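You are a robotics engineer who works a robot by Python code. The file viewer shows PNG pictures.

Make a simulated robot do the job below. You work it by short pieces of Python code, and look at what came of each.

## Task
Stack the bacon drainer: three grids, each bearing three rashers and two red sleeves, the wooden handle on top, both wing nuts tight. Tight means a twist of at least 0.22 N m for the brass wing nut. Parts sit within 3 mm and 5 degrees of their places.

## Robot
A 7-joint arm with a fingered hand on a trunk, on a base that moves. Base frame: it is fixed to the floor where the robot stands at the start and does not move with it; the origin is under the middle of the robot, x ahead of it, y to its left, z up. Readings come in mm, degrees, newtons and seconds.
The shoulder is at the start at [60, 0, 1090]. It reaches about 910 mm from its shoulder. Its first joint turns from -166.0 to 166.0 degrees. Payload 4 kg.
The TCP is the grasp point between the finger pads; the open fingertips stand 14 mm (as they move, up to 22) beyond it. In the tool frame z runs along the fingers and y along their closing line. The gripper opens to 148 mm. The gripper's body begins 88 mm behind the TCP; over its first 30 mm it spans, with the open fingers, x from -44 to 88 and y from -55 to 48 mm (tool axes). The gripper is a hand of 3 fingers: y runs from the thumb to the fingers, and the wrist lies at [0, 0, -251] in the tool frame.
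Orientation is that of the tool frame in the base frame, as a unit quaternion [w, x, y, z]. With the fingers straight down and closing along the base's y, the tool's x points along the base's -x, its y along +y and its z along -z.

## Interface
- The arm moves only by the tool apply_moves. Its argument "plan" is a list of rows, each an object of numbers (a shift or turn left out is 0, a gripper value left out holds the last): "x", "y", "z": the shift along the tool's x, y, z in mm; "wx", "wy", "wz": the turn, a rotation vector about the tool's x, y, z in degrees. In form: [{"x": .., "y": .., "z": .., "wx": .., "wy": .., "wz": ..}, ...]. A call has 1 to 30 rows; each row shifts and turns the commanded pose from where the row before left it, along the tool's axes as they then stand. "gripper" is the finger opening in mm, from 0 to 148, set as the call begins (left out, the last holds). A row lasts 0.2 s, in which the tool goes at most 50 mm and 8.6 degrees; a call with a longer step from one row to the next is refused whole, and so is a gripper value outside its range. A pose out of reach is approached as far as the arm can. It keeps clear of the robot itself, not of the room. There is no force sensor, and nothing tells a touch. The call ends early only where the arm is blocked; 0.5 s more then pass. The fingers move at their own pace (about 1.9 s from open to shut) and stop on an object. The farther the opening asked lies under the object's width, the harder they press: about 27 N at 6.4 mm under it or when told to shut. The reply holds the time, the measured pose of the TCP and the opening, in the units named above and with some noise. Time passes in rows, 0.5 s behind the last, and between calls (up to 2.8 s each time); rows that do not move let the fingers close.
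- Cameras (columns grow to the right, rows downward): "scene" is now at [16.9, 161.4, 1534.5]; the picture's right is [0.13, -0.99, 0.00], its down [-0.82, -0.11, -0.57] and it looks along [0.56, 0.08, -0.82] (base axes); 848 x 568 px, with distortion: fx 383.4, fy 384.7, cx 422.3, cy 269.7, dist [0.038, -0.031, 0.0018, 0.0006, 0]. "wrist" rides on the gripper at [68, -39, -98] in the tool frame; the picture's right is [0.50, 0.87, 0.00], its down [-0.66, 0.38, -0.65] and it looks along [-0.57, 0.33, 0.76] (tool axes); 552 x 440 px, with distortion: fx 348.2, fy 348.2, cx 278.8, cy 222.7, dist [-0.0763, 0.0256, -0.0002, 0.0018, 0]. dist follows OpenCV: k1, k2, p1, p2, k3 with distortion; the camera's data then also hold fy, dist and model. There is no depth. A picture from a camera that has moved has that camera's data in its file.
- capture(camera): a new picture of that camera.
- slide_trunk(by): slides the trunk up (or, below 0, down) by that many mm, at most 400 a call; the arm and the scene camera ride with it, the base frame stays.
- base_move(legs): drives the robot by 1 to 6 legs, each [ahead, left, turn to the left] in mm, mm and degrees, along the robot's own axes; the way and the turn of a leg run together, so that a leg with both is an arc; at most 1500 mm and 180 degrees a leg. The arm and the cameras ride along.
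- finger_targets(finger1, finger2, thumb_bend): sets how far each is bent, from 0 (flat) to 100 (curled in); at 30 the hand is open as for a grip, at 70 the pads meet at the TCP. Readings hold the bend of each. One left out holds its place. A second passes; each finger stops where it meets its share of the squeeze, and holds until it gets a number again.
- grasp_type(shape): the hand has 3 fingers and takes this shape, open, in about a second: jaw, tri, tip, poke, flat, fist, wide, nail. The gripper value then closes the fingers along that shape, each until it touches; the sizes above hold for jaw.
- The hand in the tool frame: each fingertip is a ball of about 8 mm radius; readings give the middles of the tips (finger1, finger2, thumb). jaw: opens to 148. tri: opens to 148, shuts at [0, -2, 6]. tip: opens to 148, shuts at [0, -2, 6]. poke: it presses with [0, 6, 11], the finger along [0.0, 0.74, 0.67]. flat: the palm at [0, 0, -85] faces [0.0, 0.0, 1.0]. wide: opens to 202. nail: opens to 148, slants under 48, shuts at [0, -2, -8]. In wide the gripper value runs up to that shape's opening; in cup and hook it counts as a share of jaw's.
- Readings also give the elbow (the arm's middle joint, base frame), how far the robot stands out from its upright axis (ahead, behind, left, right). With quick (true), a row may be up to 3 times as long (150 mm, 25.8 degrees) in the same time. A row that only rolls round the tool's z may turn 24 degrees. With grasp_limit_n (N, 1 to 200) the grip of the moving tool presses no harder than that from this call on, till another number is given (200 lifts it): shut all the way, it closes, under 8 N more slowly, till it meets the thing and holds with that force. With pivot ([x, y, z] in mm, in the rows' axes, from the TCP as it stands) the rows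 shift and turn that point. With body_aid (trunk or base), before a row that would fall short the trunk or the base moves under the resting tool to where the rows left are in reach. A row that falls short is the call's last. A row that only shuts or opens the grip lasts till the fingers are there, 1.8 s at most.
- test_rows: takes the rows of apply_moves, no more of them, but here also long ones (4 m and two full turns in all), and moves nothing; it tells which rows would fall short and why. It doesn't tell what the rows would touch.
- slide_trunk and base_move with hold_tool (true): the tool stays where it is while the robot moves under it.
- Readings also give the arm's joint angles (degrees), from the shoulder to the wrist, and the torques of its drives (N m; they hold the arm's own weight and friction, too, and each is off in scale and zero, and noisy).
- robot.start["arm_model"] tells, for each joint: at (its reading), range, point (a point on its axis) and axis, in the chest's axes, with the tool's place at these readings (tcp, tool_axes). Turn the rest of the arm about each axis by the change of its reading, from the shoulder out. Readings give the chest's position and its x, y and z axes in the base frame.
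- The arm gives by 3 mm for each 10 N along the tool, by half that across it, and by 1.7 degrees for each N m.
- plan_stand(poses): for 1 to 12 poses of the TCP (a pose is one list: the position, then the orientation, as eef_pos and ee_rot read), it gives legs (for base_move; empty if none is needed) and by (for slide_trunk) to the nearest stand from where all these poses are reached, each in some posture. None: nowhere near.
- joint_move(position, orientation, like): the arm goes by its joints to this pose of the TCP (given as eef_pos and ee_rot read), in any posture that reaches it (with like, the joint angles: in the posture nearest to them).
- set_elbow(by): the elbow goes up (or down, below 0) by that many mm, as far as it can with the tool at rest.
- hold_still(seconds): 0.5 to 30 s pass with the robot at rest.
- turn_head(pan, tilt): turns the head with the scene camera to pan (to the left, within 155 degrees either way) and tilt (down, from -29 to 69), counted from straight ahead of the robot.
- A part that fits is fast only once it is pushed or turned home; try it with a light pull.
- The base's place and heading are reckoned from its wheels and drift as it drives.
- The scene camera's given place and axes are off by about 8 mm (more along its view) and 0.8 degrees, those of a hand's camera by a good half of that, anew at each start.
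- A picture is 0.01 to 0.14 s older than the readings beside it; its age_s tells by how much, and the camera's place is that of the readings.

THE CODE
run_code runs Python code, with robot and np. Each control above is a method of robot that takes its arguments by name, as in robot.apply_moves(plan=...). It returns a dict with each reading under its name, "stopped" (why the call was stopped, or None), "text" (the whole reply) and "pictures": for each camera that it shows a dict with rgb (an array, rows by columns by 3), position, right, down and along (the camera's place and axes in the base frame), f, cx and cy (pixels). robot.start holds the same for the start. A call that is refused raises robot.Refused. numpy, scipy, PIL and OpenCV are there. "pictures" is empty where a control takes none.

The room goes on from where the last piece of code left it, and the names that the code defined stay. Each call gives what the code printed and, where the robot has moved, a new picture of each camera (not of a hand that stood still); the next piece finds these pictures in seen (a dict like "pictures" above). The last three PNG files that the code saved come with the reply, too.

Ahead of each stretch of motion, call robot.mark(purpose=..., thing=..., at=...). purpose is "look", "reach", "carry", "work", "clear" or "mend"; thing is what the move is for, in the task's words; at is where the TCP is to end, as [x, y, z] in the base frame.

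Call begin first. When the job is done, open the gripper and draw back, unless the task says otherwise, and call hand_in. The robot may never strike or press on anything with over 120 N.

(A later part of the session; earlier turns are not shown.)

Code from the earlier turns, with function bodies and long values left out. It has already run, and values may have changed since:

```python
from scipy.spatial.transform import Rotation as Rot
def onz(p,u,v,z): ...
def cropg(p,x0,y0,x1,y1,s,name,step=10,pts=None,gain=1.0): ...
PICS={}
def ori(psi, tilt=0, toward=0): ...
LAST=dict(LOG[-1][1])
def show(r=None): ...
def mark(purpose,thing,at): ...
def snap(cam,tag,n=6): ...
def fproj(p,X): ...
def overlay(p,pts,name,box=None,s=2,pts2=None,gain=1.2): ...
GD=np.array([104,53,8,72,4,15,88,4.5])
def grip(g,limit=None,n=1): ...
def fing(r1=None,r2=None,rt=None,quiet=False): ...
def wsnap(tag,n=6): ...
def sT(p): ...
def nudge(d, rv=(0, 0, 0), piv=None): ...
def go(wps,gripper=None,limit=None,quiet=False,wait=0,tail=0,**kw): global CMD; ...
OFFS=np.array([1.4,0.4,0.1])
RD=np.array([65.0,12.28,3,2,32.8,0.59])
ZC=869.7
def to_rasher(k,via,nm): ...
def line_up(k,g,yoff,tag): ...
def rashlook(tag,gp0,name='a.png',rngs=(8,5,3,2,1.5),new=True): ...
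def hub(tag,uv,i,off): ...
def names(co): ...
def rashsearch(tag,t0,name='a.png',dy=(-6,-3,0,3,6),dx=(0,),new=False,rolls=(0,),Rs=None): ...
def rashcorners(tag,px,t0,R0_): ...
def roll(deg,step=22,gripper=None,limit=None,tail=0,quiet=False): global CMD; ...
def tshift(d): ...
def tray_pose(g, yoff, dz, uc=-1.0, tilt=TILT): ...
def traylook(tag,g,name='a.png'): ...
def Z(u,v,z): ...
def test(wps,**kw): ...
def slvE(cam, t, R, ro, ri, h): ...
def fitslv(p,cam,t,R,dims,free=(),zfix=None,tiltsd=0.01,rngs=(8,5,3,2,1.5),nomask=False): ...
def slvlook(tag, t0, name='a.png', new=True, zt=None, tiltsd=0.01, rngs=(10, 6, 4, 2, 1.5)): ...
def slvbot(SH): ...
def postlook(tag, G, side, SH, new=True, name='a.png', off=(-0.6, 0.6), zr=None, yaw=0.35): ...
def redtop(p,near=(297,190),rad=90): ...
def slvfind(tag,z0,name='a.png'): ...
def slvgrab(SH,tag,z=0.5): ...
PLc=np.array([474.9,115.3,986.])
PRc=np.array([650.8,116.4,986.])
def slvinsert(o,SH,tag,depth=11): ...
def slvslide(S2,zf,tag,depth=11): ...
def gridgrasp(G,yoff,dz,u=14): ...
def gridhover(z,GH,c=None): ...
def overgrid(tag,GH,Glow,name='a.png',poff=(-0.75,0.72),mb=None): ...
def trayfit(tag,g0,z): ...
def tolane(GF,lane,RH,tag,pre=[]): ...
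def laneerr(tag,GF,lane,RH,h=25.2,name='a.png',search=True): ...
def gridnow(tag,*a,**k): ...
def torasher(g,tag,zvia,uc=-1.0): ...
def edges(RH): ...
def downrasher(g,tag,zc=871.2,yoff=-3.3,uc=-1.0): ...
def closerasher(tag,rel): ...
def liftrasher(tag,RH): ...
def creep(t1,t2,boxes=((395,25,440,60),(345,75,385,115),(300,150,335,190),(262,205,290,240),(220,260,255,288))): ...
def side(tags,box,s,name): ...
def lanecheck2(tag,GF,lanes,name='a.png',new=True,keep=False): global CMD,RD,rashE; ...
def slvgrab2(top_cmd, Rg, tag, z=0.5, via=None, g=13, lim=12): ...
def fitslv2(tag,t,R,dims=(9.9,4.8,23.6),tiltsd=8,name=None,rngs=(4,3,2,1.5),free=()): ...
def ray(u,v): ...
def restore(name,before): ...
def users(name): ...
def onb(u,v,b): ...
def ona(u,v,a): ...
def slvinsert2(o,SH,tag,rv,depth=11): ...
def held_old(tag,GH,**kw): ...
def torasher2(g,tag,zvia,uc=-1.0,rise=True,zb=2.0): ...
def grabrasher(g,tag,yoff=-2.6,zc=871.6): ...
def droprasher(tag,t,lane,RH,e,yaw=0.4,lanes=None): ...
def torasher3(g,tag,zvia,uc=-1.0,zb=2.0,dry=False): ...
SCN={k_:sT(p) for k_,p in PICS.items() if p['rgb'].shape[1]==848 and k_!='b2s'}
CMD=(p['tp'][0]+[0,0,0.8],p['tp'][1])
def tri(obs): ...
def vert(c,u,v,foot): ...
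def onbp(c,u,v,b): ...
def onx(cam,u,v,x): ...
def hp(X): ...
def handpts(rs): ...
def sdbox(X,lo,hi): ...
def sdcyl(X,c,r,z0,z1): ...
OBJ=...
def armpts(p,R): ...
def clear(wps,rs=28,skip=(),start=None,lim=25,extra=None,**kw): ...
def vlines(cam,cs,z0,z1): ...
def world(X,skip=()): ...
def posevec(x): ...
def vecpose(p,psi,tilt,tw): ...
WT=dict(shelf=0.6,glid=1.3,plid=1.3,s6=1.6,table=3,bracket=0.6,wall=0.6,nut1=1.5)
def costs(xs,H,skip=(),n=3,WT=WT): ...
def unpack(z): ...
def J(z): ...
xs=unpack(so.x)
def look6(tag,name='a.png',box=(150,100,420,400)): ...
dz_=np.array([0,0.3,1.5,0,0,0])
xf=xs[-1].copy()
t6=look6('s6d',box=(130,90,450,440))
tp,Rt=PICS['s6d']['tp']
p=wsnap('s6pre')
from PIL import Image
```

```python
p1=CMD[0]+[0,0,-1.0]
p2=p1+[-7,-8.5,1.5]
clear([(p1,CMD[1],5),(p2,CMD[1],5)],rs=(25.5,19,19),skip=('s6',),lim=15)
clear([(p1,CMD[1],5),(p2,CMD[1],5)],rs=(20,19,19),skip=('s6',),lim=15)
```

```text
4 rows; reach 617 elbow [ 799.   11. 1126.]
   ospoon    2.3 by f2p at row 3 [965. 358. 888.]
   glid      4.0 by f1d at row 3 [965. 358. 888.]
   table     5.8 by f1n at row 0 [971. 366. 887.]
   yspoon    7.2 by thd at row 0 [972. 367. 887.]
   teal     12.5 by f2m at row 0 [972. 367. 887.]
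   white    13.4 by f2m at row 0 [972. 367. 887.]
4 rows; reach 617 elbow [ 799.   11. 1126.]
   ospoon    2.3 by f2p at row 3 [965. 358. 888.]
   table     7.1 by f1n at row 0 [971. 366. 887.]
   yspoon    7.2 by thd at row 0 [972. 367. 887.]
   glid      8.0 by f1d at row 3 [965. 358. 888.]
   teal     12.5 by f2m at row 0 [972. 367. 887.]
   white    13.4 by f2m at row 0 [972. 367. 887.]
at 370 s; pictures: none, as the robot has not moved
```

```python
from scipy.optimize import minimize
print(WT)
x0=xf.copy(); x0[:3]=[973.3,366.5,885.2]
Rt=posevec(x0)[1]
def heldsph(top,ax):
    ax=ax/np.linalg.norm(ax); u=np.cross(ax,[1,0,0]); u/=np.linalg.norm(u); v=np.cross(ax,u); S=[]
    for h in(1.5,12,22.3):
        for an in np.radians(np.arange(0,360,30)): S.append([*(top+h*ax+8.2*(np.cos(an)*u+np.sin(an)*v)),1.5])
    return np.array(S)
top=Rt.T@(np.array([978.3,371.7,883.7])-x0[:3]); print(top)
HS=np.vstack([heldsph(top,Rt.T@[0,0,-1.]),heldsph(top*[.4,.4,1],np.array([0,0,1.]))])
H19,_=handpts((20,19,19))
Hh=np.vstack([H19,HS])
def cst(z):
    X=[x0+[-3,-6,2,0,0,0]]+list(z.reshape(-1,6))+[xs[0]]
    c=costs(X,Hh,skip=('s6','table'),n=4)
    sm=sum(np.sum(((X[i-1]-2*X[i]+X[i+1])*[1,1,1,1.5,1.5,1])**2) for i in range(1,len(X)-1))
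    ct=np.array([ (lambda p,R:((Hh[:,:3]@R.T+p)[:,2]-Hh[:,3]).min()-860)(*posevec(x)) for x in X[1:]])
    return np.sum(np.maximum(0,12-c)**2)+0.02*sm+3*np.sum(np.maximum(0,4-ct)**2)
z0=np.array([xs[3]+[0,-5,-5,0,0,0],xs[2],xs[1]]).ravel()
so=minimize(cst,z0,method='Powell',options=dict(maxfev=2500,xtol=.1,ftol=1e-3)); print(so.fun,cst(z0)); Z=so.x.reshape(-1,6); print(Z.round(1))
for dd in([-3,-6,2],[-2,-8,2],[-4,-5,2]):
    print(dd); clear([(*posevec(x0+[*dd,0,0,0]),5)],rs=(25.5,19,19),skip=('s6',),lim=12,start=posevec(x0),extra=HS[:36])
clear([(*posevec(x),15) for x in list(Z)+[xs[0]]],rs=(19,19,19),skip=('s6',),lim=15,start=posevec(x0+[-3,-6,2,0,0,0]),extra=HS)
```

```text
{'shelf': 0.6, 'glid': 1.3, 'plid': 1.3, 's6': 1.6, 'table': 3, 'bracket': 0.6, 'wall': 0.6, 'nut1': 1.5}
[-5.87 -3.11  3.19]
36.00972070776362 249.85841215227634
[[962.2 335.9 909.8  -2.7  25.   21.4]
 [960.  314.6 927.2  -4.8  30.3  21.7]
 [961.8 295.5 941.2  -1.3  30.7  19.1]]
[-3, -6, 2]
3 rows; reach 621 elbow [ 803.   14. 1121.]
   table     0.0 by held at row 0 [973. 366. 885.]
   yspoon    1.0 by held at row 0 [973. 366. 885.]
   glid      6.1 by f1d at row 2 [970. 360. 887.]
   ospoon    7.9 by f2p at row 2 [970. 360. 887.]
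[-2, -8, 2]
4 rows; reach 619 elbow [ 803.   12. 1123.]
   table    -0.0 by held at row 0 [973. 366. 885.]
   yspoon    0.9 by held at row 0 [973. 366. 885.]
   glid      4.6 by f1d at row 3 [971. 358. 887.]
   ospoon    8.7 by f2p at row 3 [971. 358. 887.]
[-4, -5, 2]
3 rows; reach 621 elbow [ 802.   15. 1121.]
   table     0.0 by held at row 0 [973. 366. 885.]
   yspoon    1.0 by held at row 0 [973. 366. 885.]
   glid      6.7 by f1d at row 2 [969. 362. 887.]
   ospoon    6.9 by f2p at row 2 [969. 362. 887.]
9 rows; reach 526 elbow [ 767. -111. 1208.]
   table     0.4 by held at row 0 [970. 360. 888.]
   yspoon    6.4 by held at row 0 [970. 360. 888.]
   ospoon    7.9 by f2p at row 0 [970. 360. 888.]
   glid      9.1 by f1d at row 1 [967. 350. 897.]
at 370 s; pictures: none, as the robot has not moved
```

```python
mark('reach','red sleeve',CMD[0])
r=fing(None,14.5,14.5)
p=wsnap('s6pin'); Image.fromarray(p['rgb']).crop((170,100,410,340)).resize((960,960),Image.LANCZOS).save('a.png')
```

```text
t 371.7 T [973.27 366.66 886.  ] psi 17.12 zax [0.1255, 0.2072, -0.9702] gap 22.8 stop None
   q [4.3, 49.5, -48.2, 49.9, 36.6, 77.8, -112.9] tq [0.45, -20.51, -4.07, -6.21, 0.02, -0.19, -0.02] elbow [ 752.86   55.32 1089.3 ] tips [[22.1, 13.3, 5.0], [-16.8, 10.3, 7.5], [0.0, -18.0, 6.1]]
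   bend [61.0, 63.0, 65.0] camTCP [973.75 367.76 885.35] err [ 1.82  0.85 -1.98] rot err [ 0.05  0.3  -0.11]
at 372 s; pictures: scene, wrist, a.png
```

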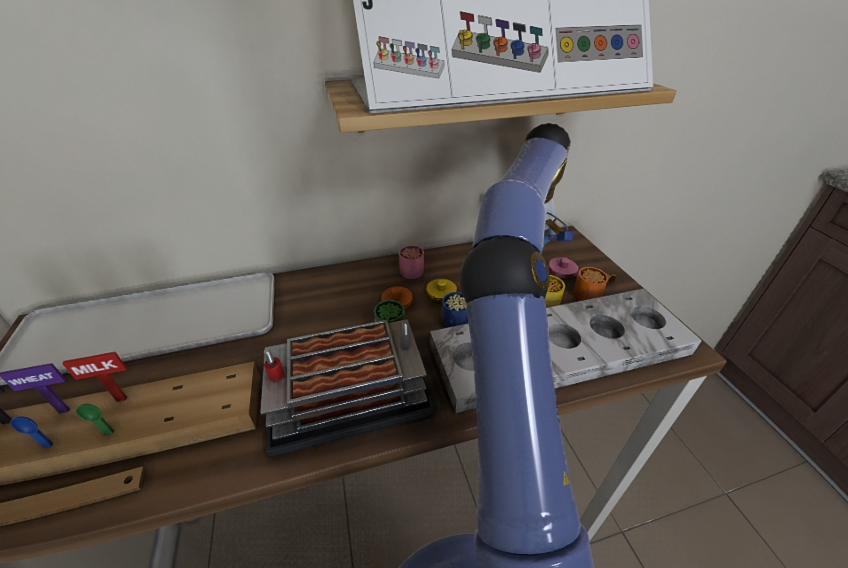

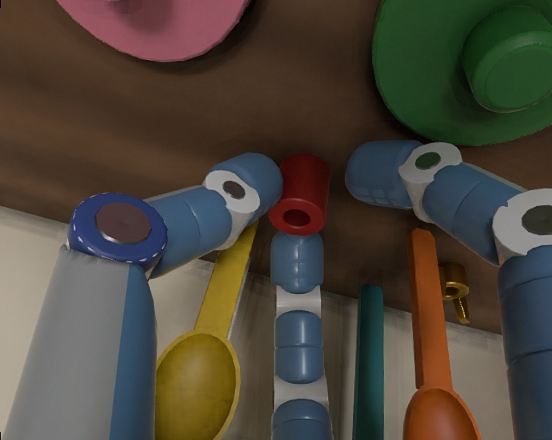

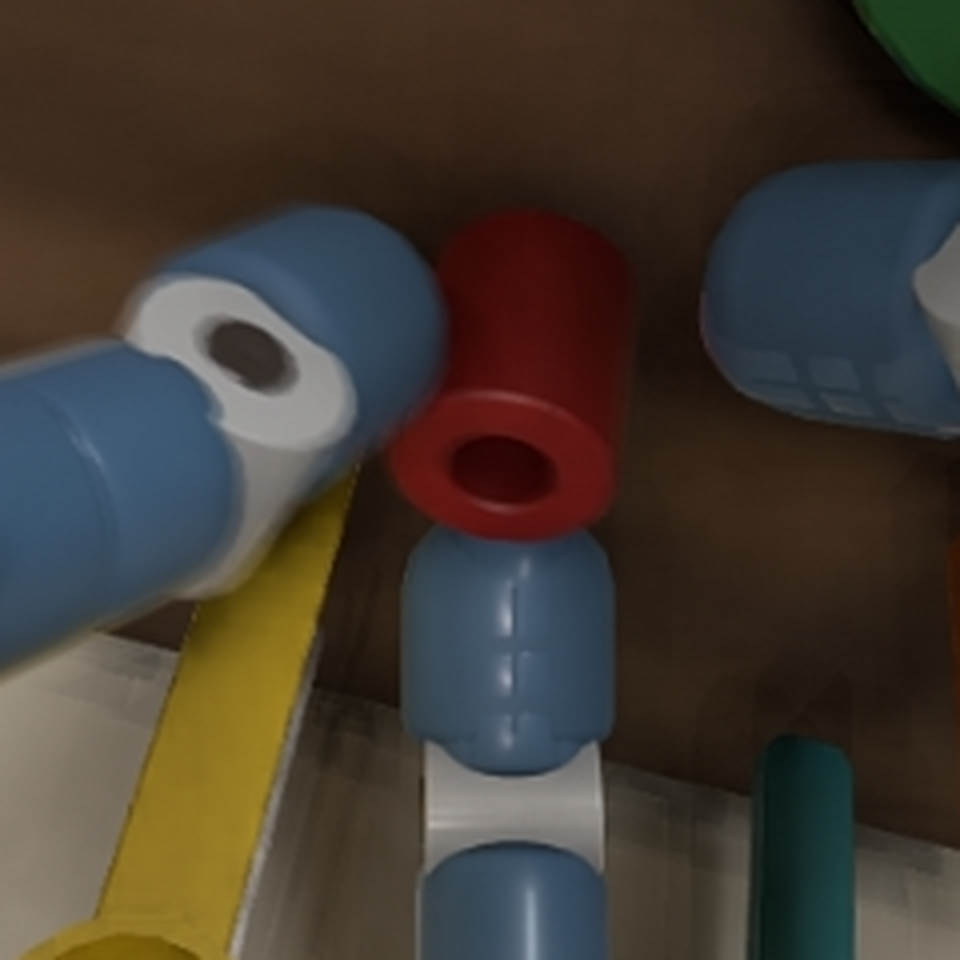

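```python
S=slvlook('s6pin2',np.array([-2.,-1,3]),tiltsd=8)
p=PICS['s6pin2']; tp,Rt=p['tp']; print('top T',tp+Rt@S[0],'axis T',Rt@S[1][:,2],'bottom T',tp+Rt@slvbot(S))
```

```text
sleeve top in tool [-4.64  1.91  3.84] bottom [ 1.15  3.29 26.94] {'n': 90, 'med': 0.16, 'sd': array([0.12, 0.09, 0.18, 0.21, 0.19])}
top T [973.71 373.45 882.6 ] axis T [0.   0.01 1.  ] bottom T [973.71 373.27 858.75]
at 372 s; pictures: a.png
```

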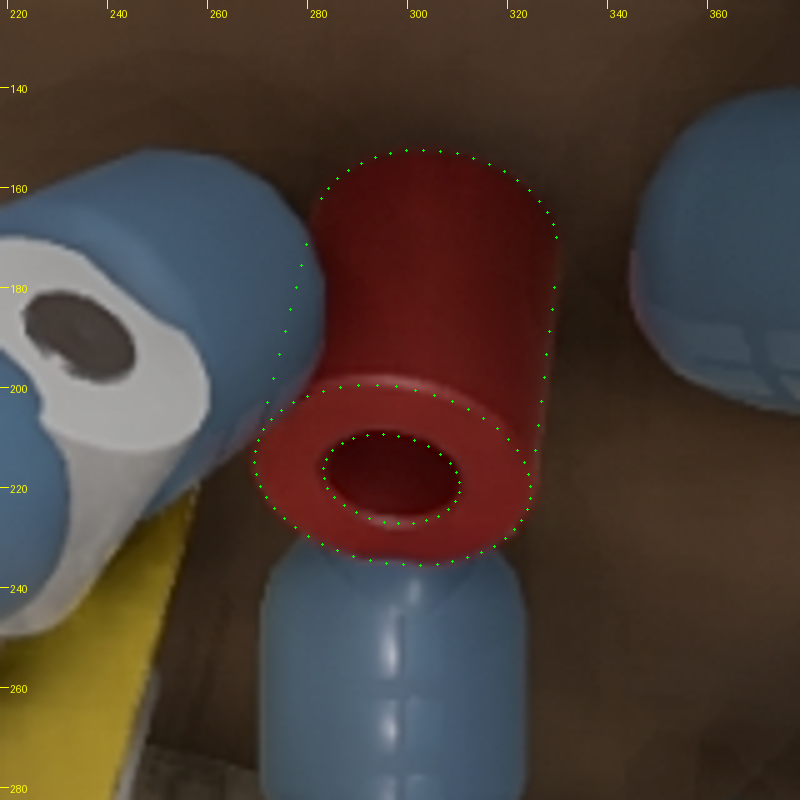

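```python
mark('reach','red sleeve',CMD[0]+[-1.5,-3,-2.5])
r=go([(*nudge((-1.5,-3,-2.5)),4)],gripper=19,limit=4,blend=8,tail=1)
r=grip(13,12,n=2)
S=slvlook('s6g',np.array([-1.,0,1]),tiltsd=8)
p=PICS['s6g']; tp,Rt=p['tp']; print('top T',tp+Rt@S[0],'axis T',Rt@S[1][:,2],'bottom T',tp+Rt@slvbot(S))
```

```text
t 373.0 T [970.82 362.06 884.5 ] psi 17.12 zax [0.1255, 0.2072, -0.9702] gap 20.3 stop None
   q [3.1, 48.5, -48.3, 52.6, 36.2, 76.5, -113.5] tq [0.3, -20.06, -4.24, -6.01, 0.01, -0.24, 0.0] elbow [ 741.26   49.26 1095.3 ] tips [[16.2, 8.7, 3.3], [-13.3, 8.6, 5.4], [-0.5, -15.8, 4.8]]
   rows 3 camTCP [971.52 363.4  881.34] err [ 1.08 -0.51 -3.48] rot err [ 0.11  0.17 -0.04]
t 373.8 T [970.91 362.03 884.5 ] psi 17.12 zax [0.1255, 0.2072, -0.9702] gap 19.1 stop None
   q [3.1, 48.5, -48.3, 52.6, 36.2, 76.5, -113.5] tq [0.45, -20.29, -4.15, -6.28, 0.02, -0.22, -0.04] elbow [ 741.26   49.26 1095.3 ] tips [[14.5, 8.6, 4.8], [-12.4, 8.2, 5.3], [-0.9, -15.4, 4.8]]
   camTCP [971.63 363.37 881.43] err [ 1.19 -0.54 -3.39] rot err [ 0.11  0.18 -0.06]
sleeve top in tool [-1.46  1.03  0.24] bottom [ 3.16  2.11 23.61] {'n': 80, 'med': 0.14, 'sd': array([0.12, 0.09, 0.18, 0.22, 0.2 ])}
top T [971.08 365.09 881.49] axis T [-0.03 -0.04  1.  ] bottom T [971.78 365.98 857.66]
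at 374 s; pictures: scene, wrist, a.png
```

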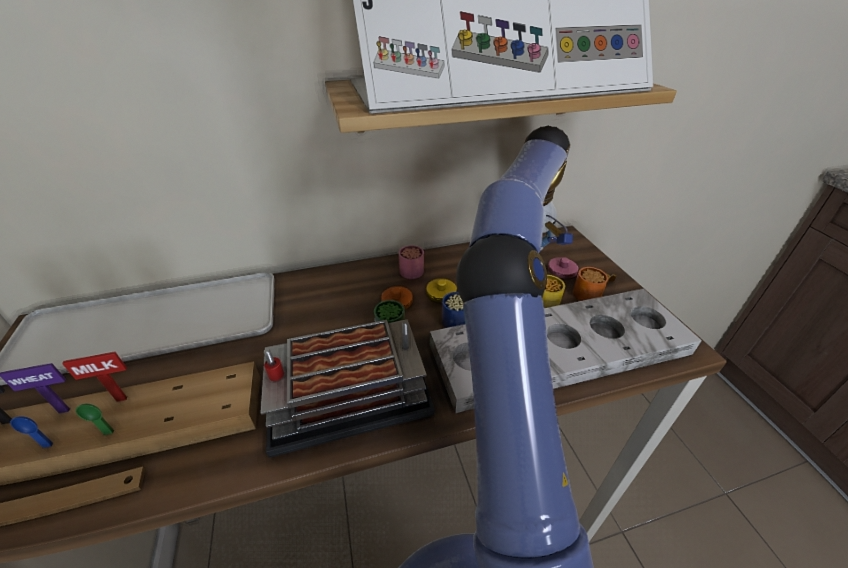

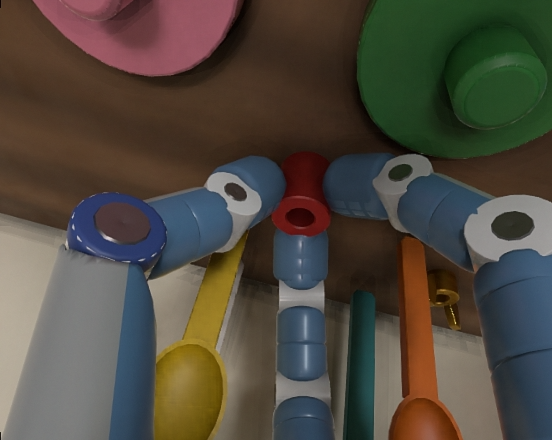

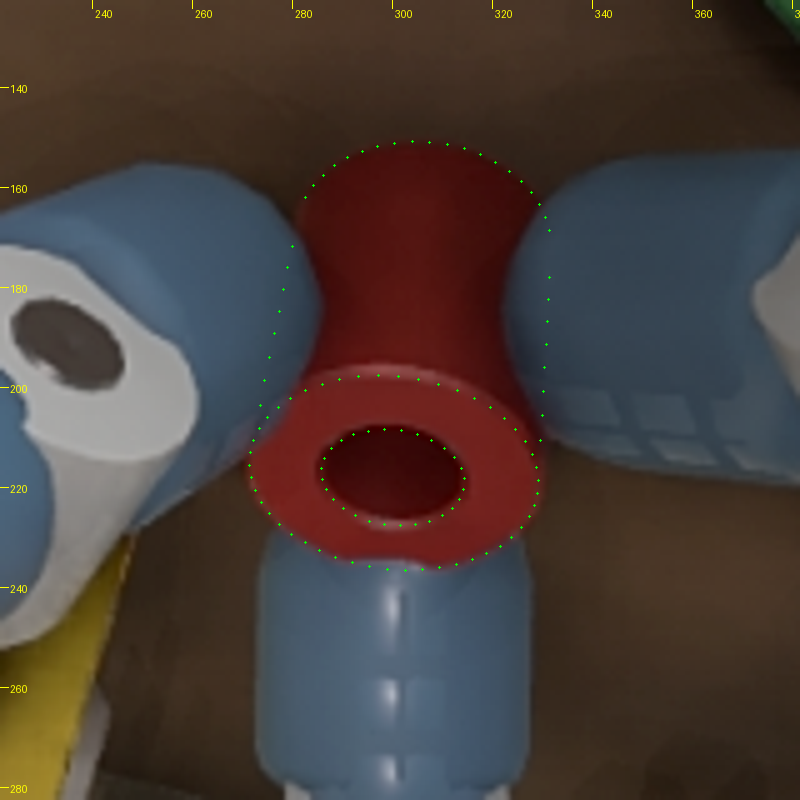

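```python
SH=S
def upright(Rn,SH):
    ax=Rn@SH[1][:,2]; v=np.cross(ax,[0,0,1.]); an=np.arcsin(np.linalg.norm(v)); return Rot.from_rotvec(v/np.linalg.norm(v)*an).as_matrix()@Rn
Rf=upright(ori(90),SH); pf=PRc+[0,-1,14]-Rf@slvbot(SH)-OFFS; print(pf,Rf[:,2])
HS=heldsph(SH[0],-SH[1][:,2])
wps=[(*posevec(np.array([968.5,354,895,4.5,16,18])),7),(*posevec(Z[0]+[1,0,2,0,0,0]),12),(*posevec(Z[1]),16),(*posevec(Z[2]),20),(*posevec(np.array([950,265,965,0,26,20])),30),(*posevec(np.array([880,195,1005,-3,14,38])),42),(np.array([710,130,1038.]),upright(ori(78),SH),42),(pf+[0,0,6],Rf,25),(pf,Rf,10)]
clear(wps,rs=16,skip=('s6',),extra=HS,lim=20)
print(test(wps))
```

```text
[ 647.91  113.98 1023.74] [ 0.19 -0.05 -0.98]
22 rows; reach 516 elbow [ 690. -183. 1230.]
   table     1.1 by held at row 0 [970. 364. 885.]
   yspoon    7.9 by f2m at row 2 [968. 353. 896.]
   ospoon    7.9 by f2p at row 0 [970. 364. 885.]
   glid     12.7 by f1d at row 3 [967. 351. 898.]
   posts    14.1 by held at row 21 [ 648.  114. 1024.]
   shelf    17.3 by forearm at row 3 [966. 345. 903.]
   teal     17.6 by f2m at row 0 [970. 364. 885.]
   white    18.7 by f2m at row 0 [970. 364. 885.]
22 every row is in reach
None
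at 374 s; pictures: scene, wrist
```

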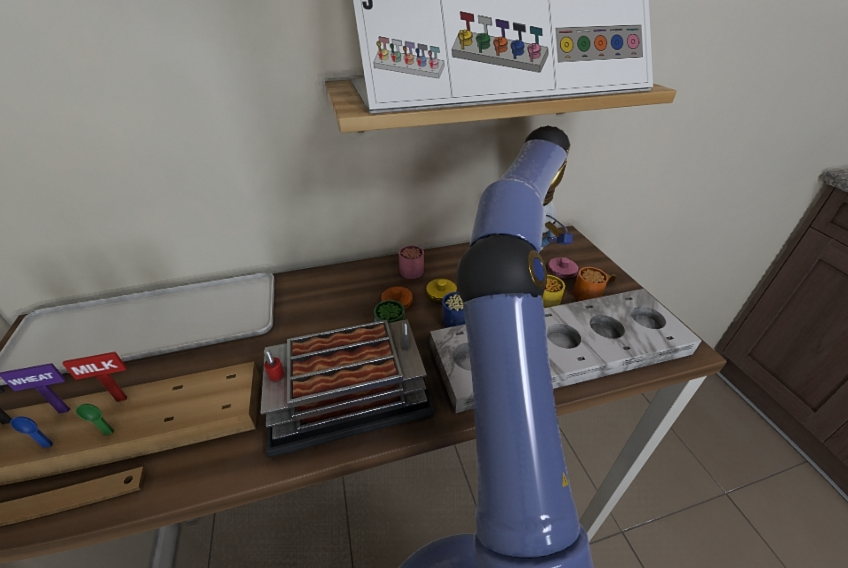

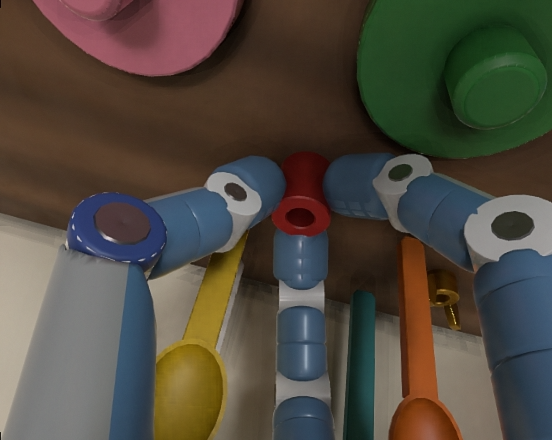

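```python
mark('carry','red sleeve',pf)
r=go(wps,tail=1)
SH=slvlook('s6h',SH[0],tiltsd=3,name='b.png')
o=postlook('s6h',(563.0,115.3,938.4),1,SH,new=False,off=(0.3,-0.4))
print('axis',CMD[1]@SH[1][:,2])
```

```text
t 378.5 T [ 648.05  112.   1024.9 ] psi 90.07 zax [0.1929, -0.044, -0.9802] gap 18.5 stop None
   q [-45.7, -1.4, -27.8, 90.2, -10.6, 96.7, 16.5] tq [0.84, -7.13, 0.26, -7.11, -0.1, 0.05, -0.05] elbow [ 696.53 -183.37 1227.3 ] tips [[13.9, 7.9, 3.6], [-12.0, 6.9, 6.1], [-0.9, -15.4, 4.8]]
   rows 23 camTCP [ 649.62  112.09 1023.19] err [ 1.71 -1.89 -0.55] rot err [0.04 0.03 0.05]
sleeve top in tool [-0.69  0.13 -0.16] bottom [ 3.13  1.86 23.31] {'n': 85, 'med': 0.23, 'sd': array([0.13, 0.1 , 0.19, 0.24, 0.22])}
grid [563.29 115.6  937.96] n 101 post-hole [ 0.28 -0.36] n 55 | post top - sleeve bottom [  0.5    2.93 -14.09]
axis [-0.03 -0.03  1.  ]
at 379 s; pictures: scene, wrist, b.png, a.png
```

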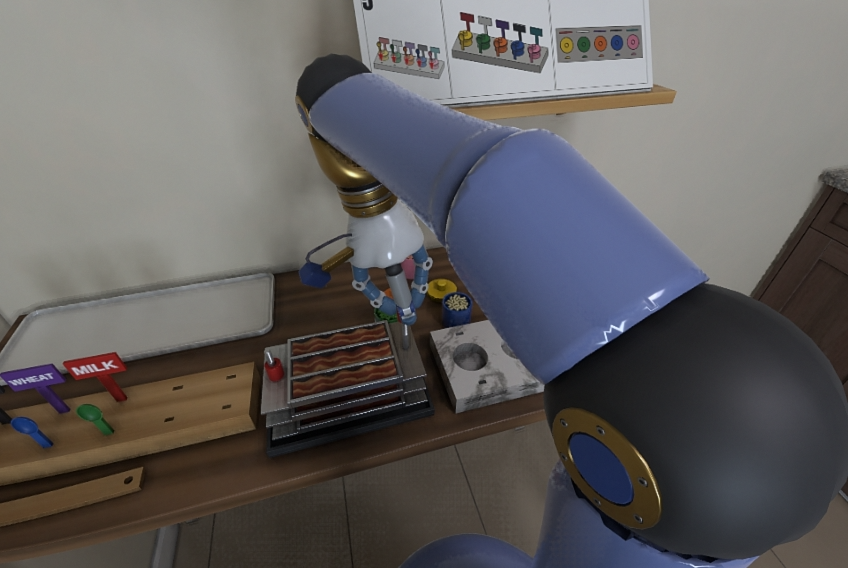

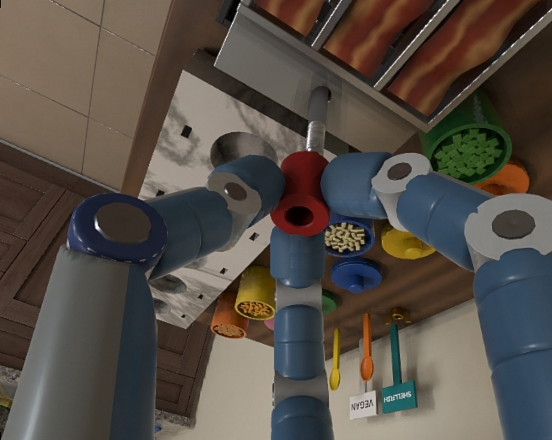

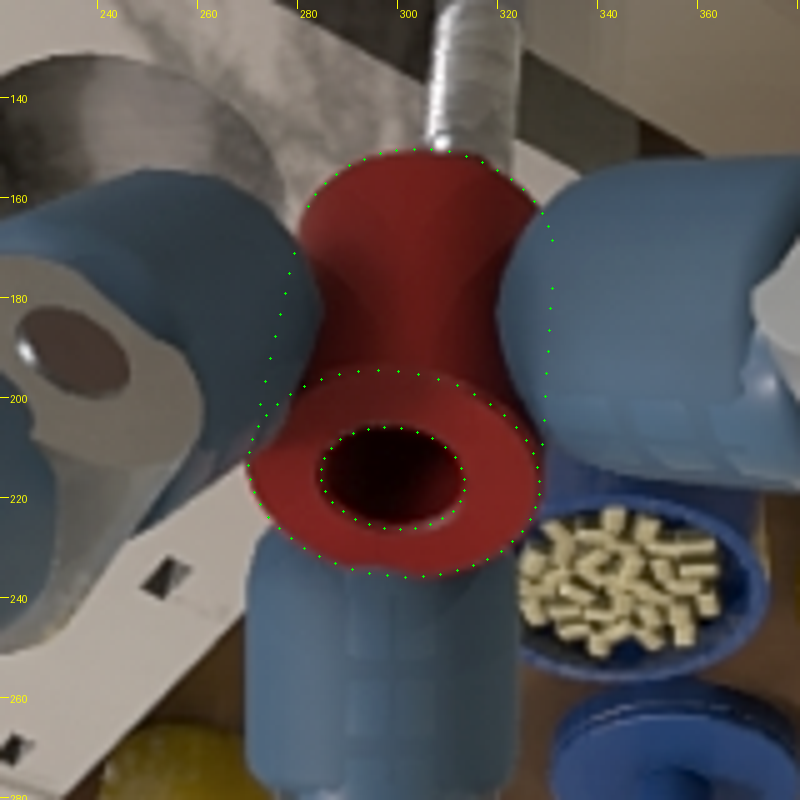

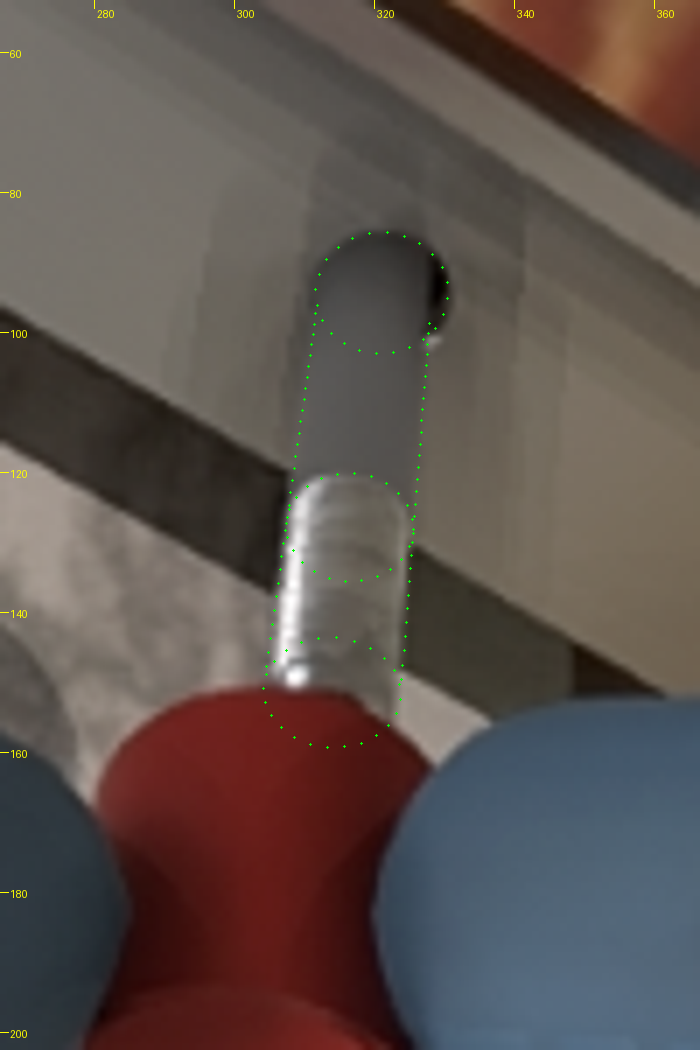

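```python
ax=CMD[1]@SH[1][:,2]; rv=(np.degrees(ax[1]),-np.degrees(ax[0]),0); print(rv)
mark('carry','red sleeve',CMD[0]+[o[0],o[1],-60])
SH2,ok=slvinsert2(o,SH,'s6i',rv); print(ok)
o2=postlook('s6i',(563.0,115.3,938.4),1,SH2,new=False,off=(0.3,-0.4),name='b.png')
```

```text
(np.float64(-1.5586617542235373), np.float64(1.9341390024804053), 0)
t 380.4 T [650.09 116.62 998.5 ] psi 89.77 zax [0.1574, -0.0756, -0.9846] gap 19.6 stop None
   q [-44.2, 0.0, -29.0, 93.1, -7.7, 93.4, 14.3] tq [0.33, -7.66, 0.66, -7.09, -0.09, -0.18, -0.04] elbow [ 692.76 -178.35 1227.6 ] tips [[14.9, 6.9, 4.3], [-12.2, 6.0, 5.5], [-0.9, -15.4, 4.8]]
   rows 7 camTCP [650.06 117.18 998.51] err [ 0.85 -0.36 -0.19] rot err [-0.06  0.13 -0.06]
sleeve top in tool [-0.53  0.36 -0.3 ] bottom [ 2.95  1.09 23.28] {'n': 82, 'med': 0.22, 'sd': array([0.13, 0.1 , 0.19, 0.23, 0.22])}
change in grip 0.79 z lag -0.2
True
grid [562.99 116.5  938.65] n 97 post-hole [ 0.24 -0.28] n 59 | post top - sleeve bottom [ 0.39  0.09 11.22]
at 380 s; pictures: scene, wrist, a.png, b.png
```

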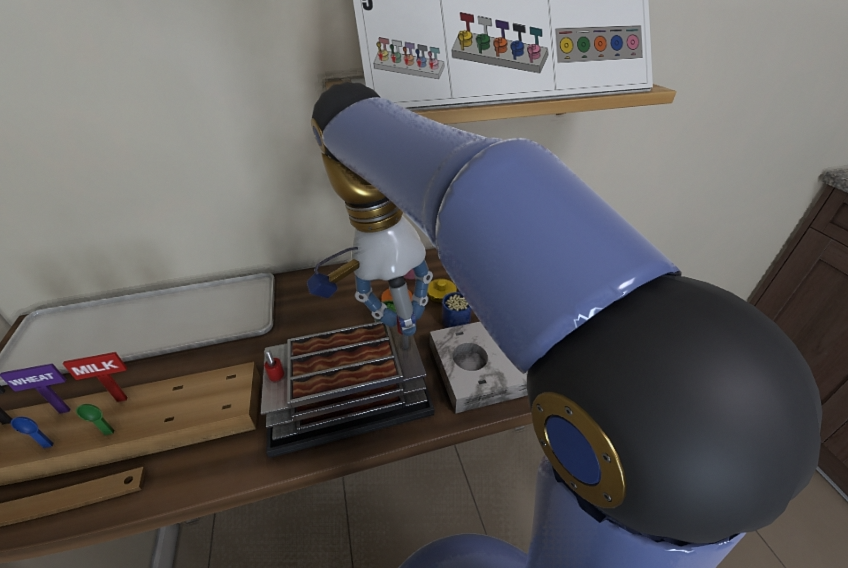

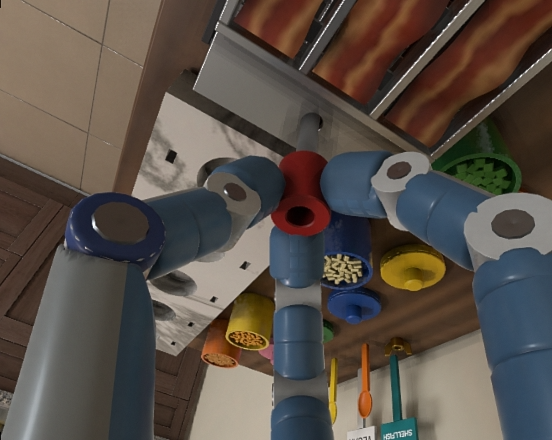

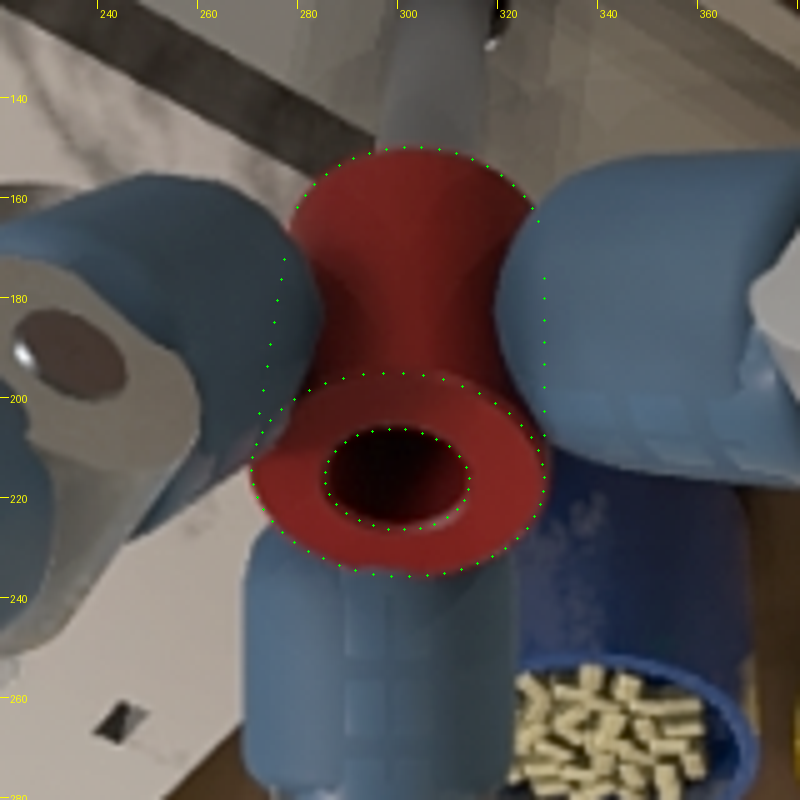

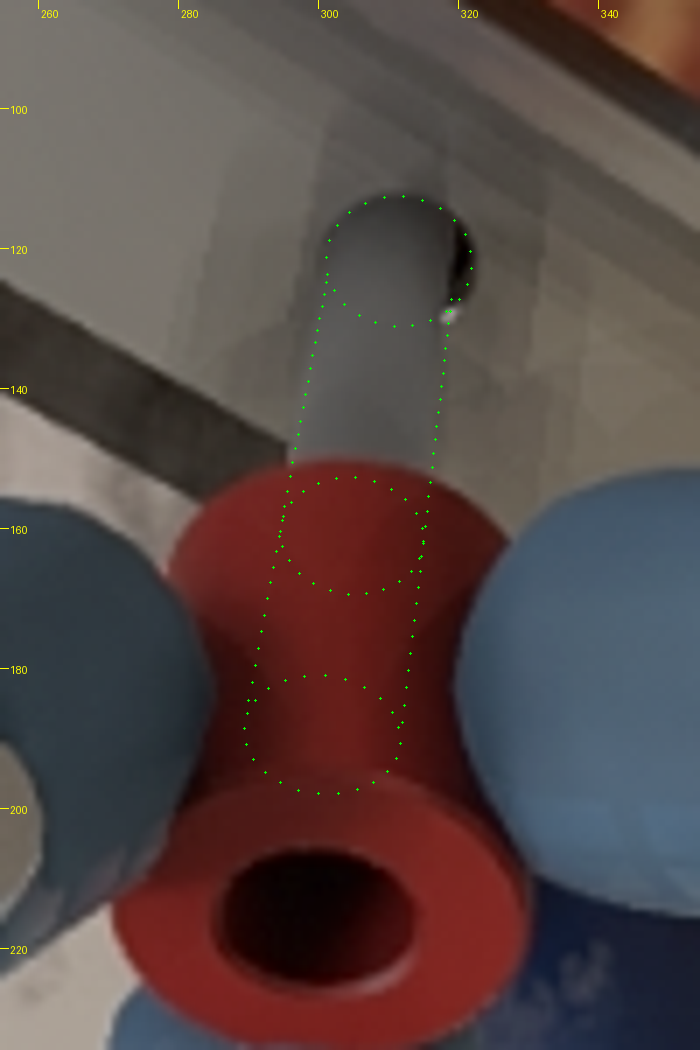

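```python
slvslide(SH2,938.2,'s6j')
print(GD if 'GD' in globals() else None); print(RD, ZC)
```

```text
t 381.9 T [649.63 117.17 963.7 ] psi 89.77 zax [0.1574, -0.0756, -0.9846] gap 18.8 stop None
   q [-43.7, 0.1, -28.6, 99.2, -7.7, 87.4, 15.0] tq [0.6, -7.24, 0.35, -7.48, -0.27, -0.54, -0.02] elbow [ 691.71 -176.91 1227.3 ] tips [[14.2, 7.2, 4.6], [-12.2, 6.0, 5.5], [0.1, -16.2, 4.9]]
   rows 6 camTCP [650.01 116.7  963.08] err [ 0.8  -0.85 -1.22] rot err [-0.21  0.15 -0.02]
sleeve top in tool [-2.47  1.9   3.33] bottom [-3.87  2.4  27.13] {'n': 47, 'med': 0.47, 'sd': array([0.23, 0.18, 0.34, 0.45, 0.38])}
code30:6: RuntimeWarning: invalid value encountered in cast
  ok=(uv[:,0]>3)&(uv[:,0]<548)&(uv[:,1]>3)&(uv[:,1]<436); ui=np.clip(uv.round().astype(int),0,[551,439]); ok&=~p['fm'][ui[:,1],ui[:,0]]
grid (command frame) [563.13 117.2  938.55] yaw 0.19 {'med': 0.17637562026900364, 'n': 68, 'sd': array([0.12, 0.11, 0.19, 0.11, 0.14, 0.08])}
sleeve bottom above flange -1.2867575703187413
[104.   53.    8.   72.    4.   15.   88.    4.5]
[65.   12.28  3.    2.   32.8   0.59] 869.7
at 382 s; pictures: scene, wrist, a.png
```

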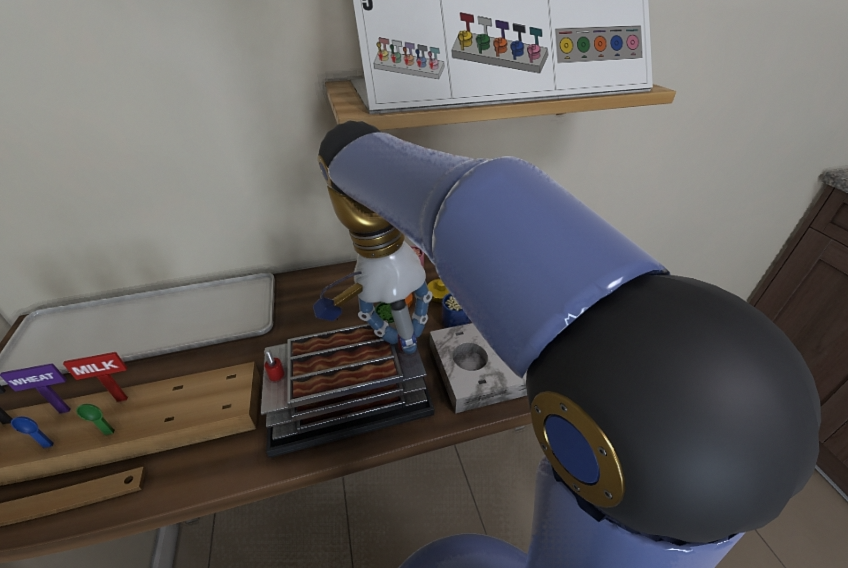

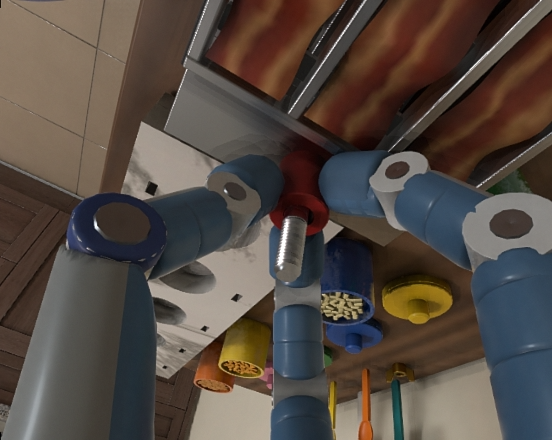

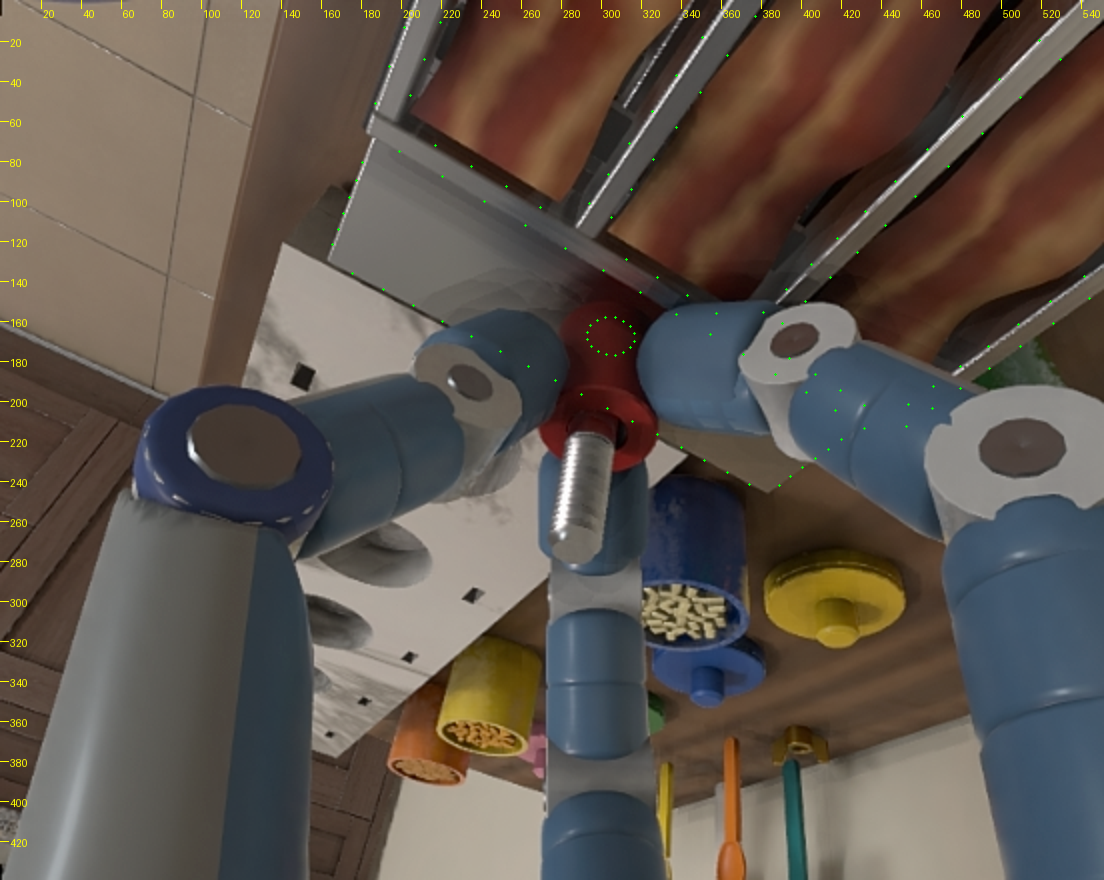

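```python
print(SCN.keys())
ims=[]
for tag in['S24','c5s','b2s','shs']:
    p=PICS[tag]; cam=sT(p) if tag not in SCN else SCN[tag]
    uv=fproj(cam,np.array([[95,38,870],[296,70,870.],[109,51.5,870],[283,58,870]])); print(tag,uv.round(0).tolist())
```

```text
dict_keys(['S2', 'S3', 'S4', 'S11', 'S12', 'S13', 'S16', 'S20', 'S24', 'c0s', 'c1s', 'c2s', 'g2ds', 'c3s', 'c4s', 'c5s', 'b2s', 's6as', 'shs'])
S24 [[280.0, 402.0], [390.0, 357.0], [288.0, 393.0], [384.0, 364.0]]
c5s [[280.0, 402.0], [390.0, 357.0], [288.0, 393.0], [384.0, 364.0]]
b2s [[-15.0, 411.0], [159.0, 348.0], [-0.0, 398.0], [147.0, 359.0]]
shs [[-43.0, 534.0], [137.0, 473.0], [-30.0, 522.0], [123.0, 485.0]]
at 382 s; pictures: none, as the robot has not moved
```

```python
p=PICS['c5s']; cropg(p,265,335,405,420,7,'a.png',gain=1.3)
p=PICS['b2s']; cropg(p,0,290,180,420,6,'b.png',gain=1.3)
```

```text
at 382 s; pictures: a.png, b.png
```

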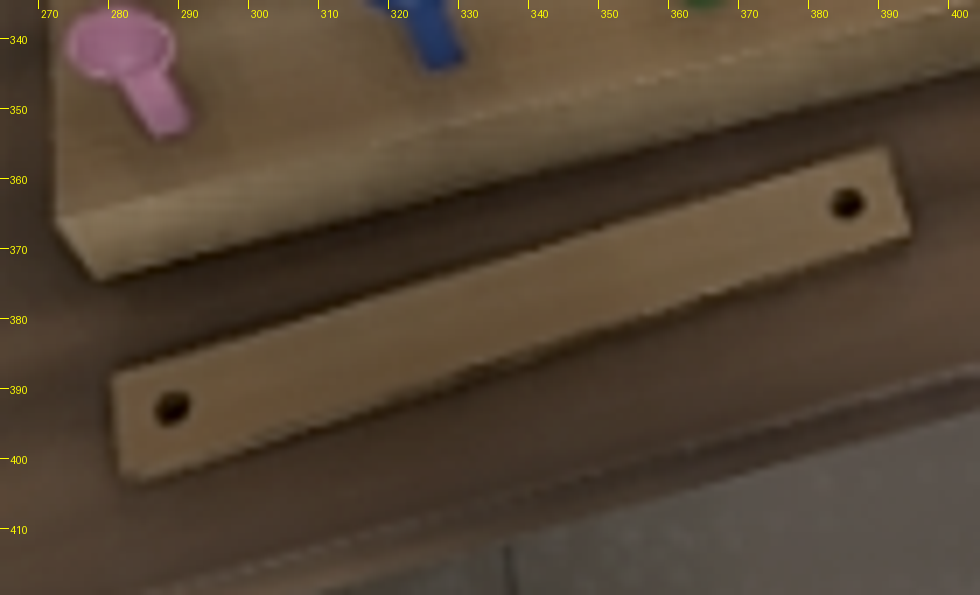

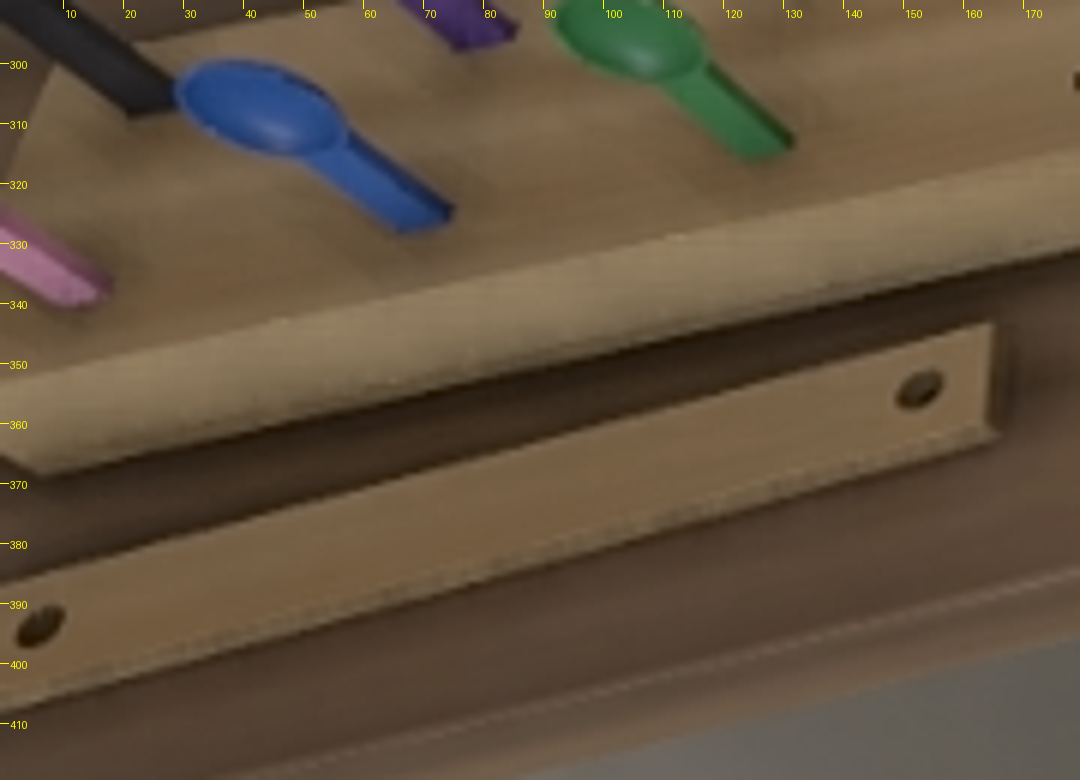

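```python
for tag,pts in[('c5s',[(289.2,392.8),(385.6,363.5),(280.4,387.8),(282,401.5),(391.3,355.5),(394.3,368)]),('b2s',[(6.2,393.7),(152.8,354.3),(164.8,343.2),(163.6,360),(166.3,361.8)])]:
    print(tag,[onz(SCN[tag],u,v,869).round(1).tolist() for u,v in pts])
p=snap('scene','h0s'); SCN['h0s']=sT(p); cam=SCN['h0s']
uv=fproj(cam,np.array([PLc,PRc,[*PLc[:2],962],[283,58,869]])); print(uv)
overlay(p,uv,'a.png',(0,320,320,540),3)
```

```text
c5s [[110.6, 51.2, 869.0], [285.6, 59.0, 869.0], [96.1, 64.6, 869.0], [97.7, 39.0, 869.0], [299.3, 71.8, 869.0], [299.2, 46.1, 869.0]]
b2s [[114.5, 56.0, 869.0], [288.6, 63.2, 869.0], [301.8, 76.2, 869.0], [303.3, 50.6, 869.0], [307.0, 47.0, 869.0]]
[[268.31 351.38]
 [405.49 322.45]
 [272.86 363.77]
 [123.76 485.84]]
at 382 s; pictures: a.png
```

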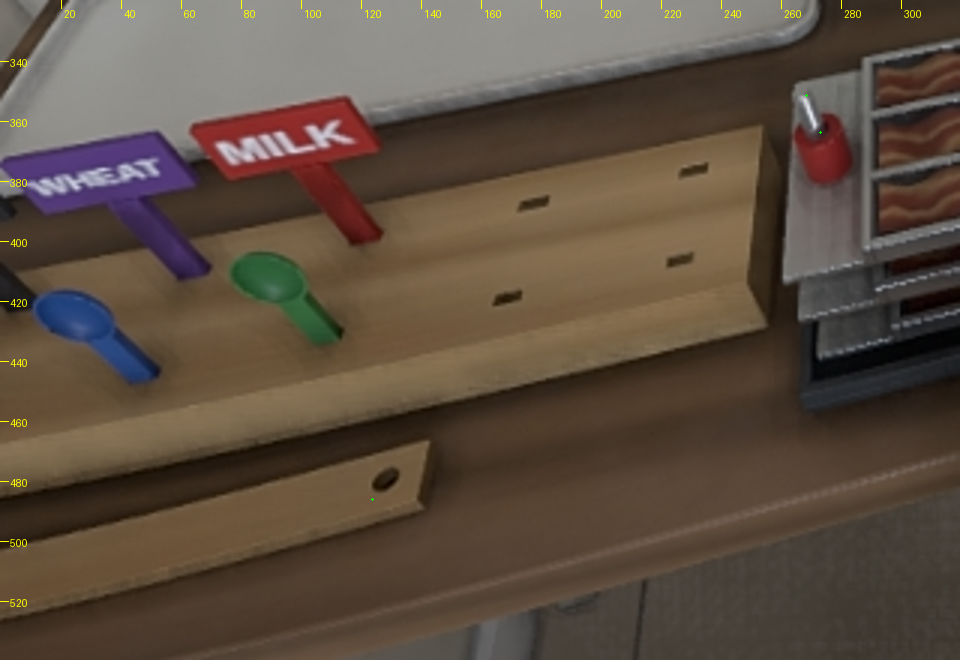

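```python
_world0=world
def world(X,skip=()):
    D=_world0(X,skip)
    D['block']=sdbox(X,(86,94,860),(431,186,898))
    D['lspoons']=np.min([sdbox(X,(a-14,105,895),(a+14,121,967)) for a in(121,191,261)],0)
    D['lsigns']=sdbox(X,(85,157,895),(295,172,989))
    D['stack']=sdbox(X,(457,60,860),(669,171,946))
    return {k:v for k,v in D.items() if k not in skip}
OBJ['s6']=(5000,5000)
Rh=ori(92.4,5,0)
wps=[(*nudge((0,0,14)),8),(*nudge((-2,-1,48)),20),(np.array([600,98,1032.]),ori(90,4,60),40),(np.array([450,62,1028.]),ori(91,4,10),48),(np.array([260,50,975.]),Rh,48),(np.array([205,50,935.]),Rh,30)]
clear(wps,rs=22,lim=30); test(wps)
clear([(np.array([199,60,878.]),Rh,20)],rs=(33,33,27),start=(np.array([205,50,935.]),Rh),lim=30)
```

```text
16 rows; reach 622 elbow [ 494. -113. 1142.]
   stack    -0.4 by f1n at row 0 [649. 118. 965.]
   posts     7.6 by f2d at row 3 [648. 117. 993.]
   lspoons  24.2 by f1m at row 15 [209.  50. 938.]
16 every row is in reach
5 rows; reach 607 elbow [ 489. -107. 1135.]
   table    -0.3 by thn at row 4 [199.  60. 878.]
   block     2.4 by f1m at row 4 [199.  60. 878.]
   lspoons  10.6 by f2m at row 4 [199.  60. 878.]
at 382 s; pictures: scene, wrist
```

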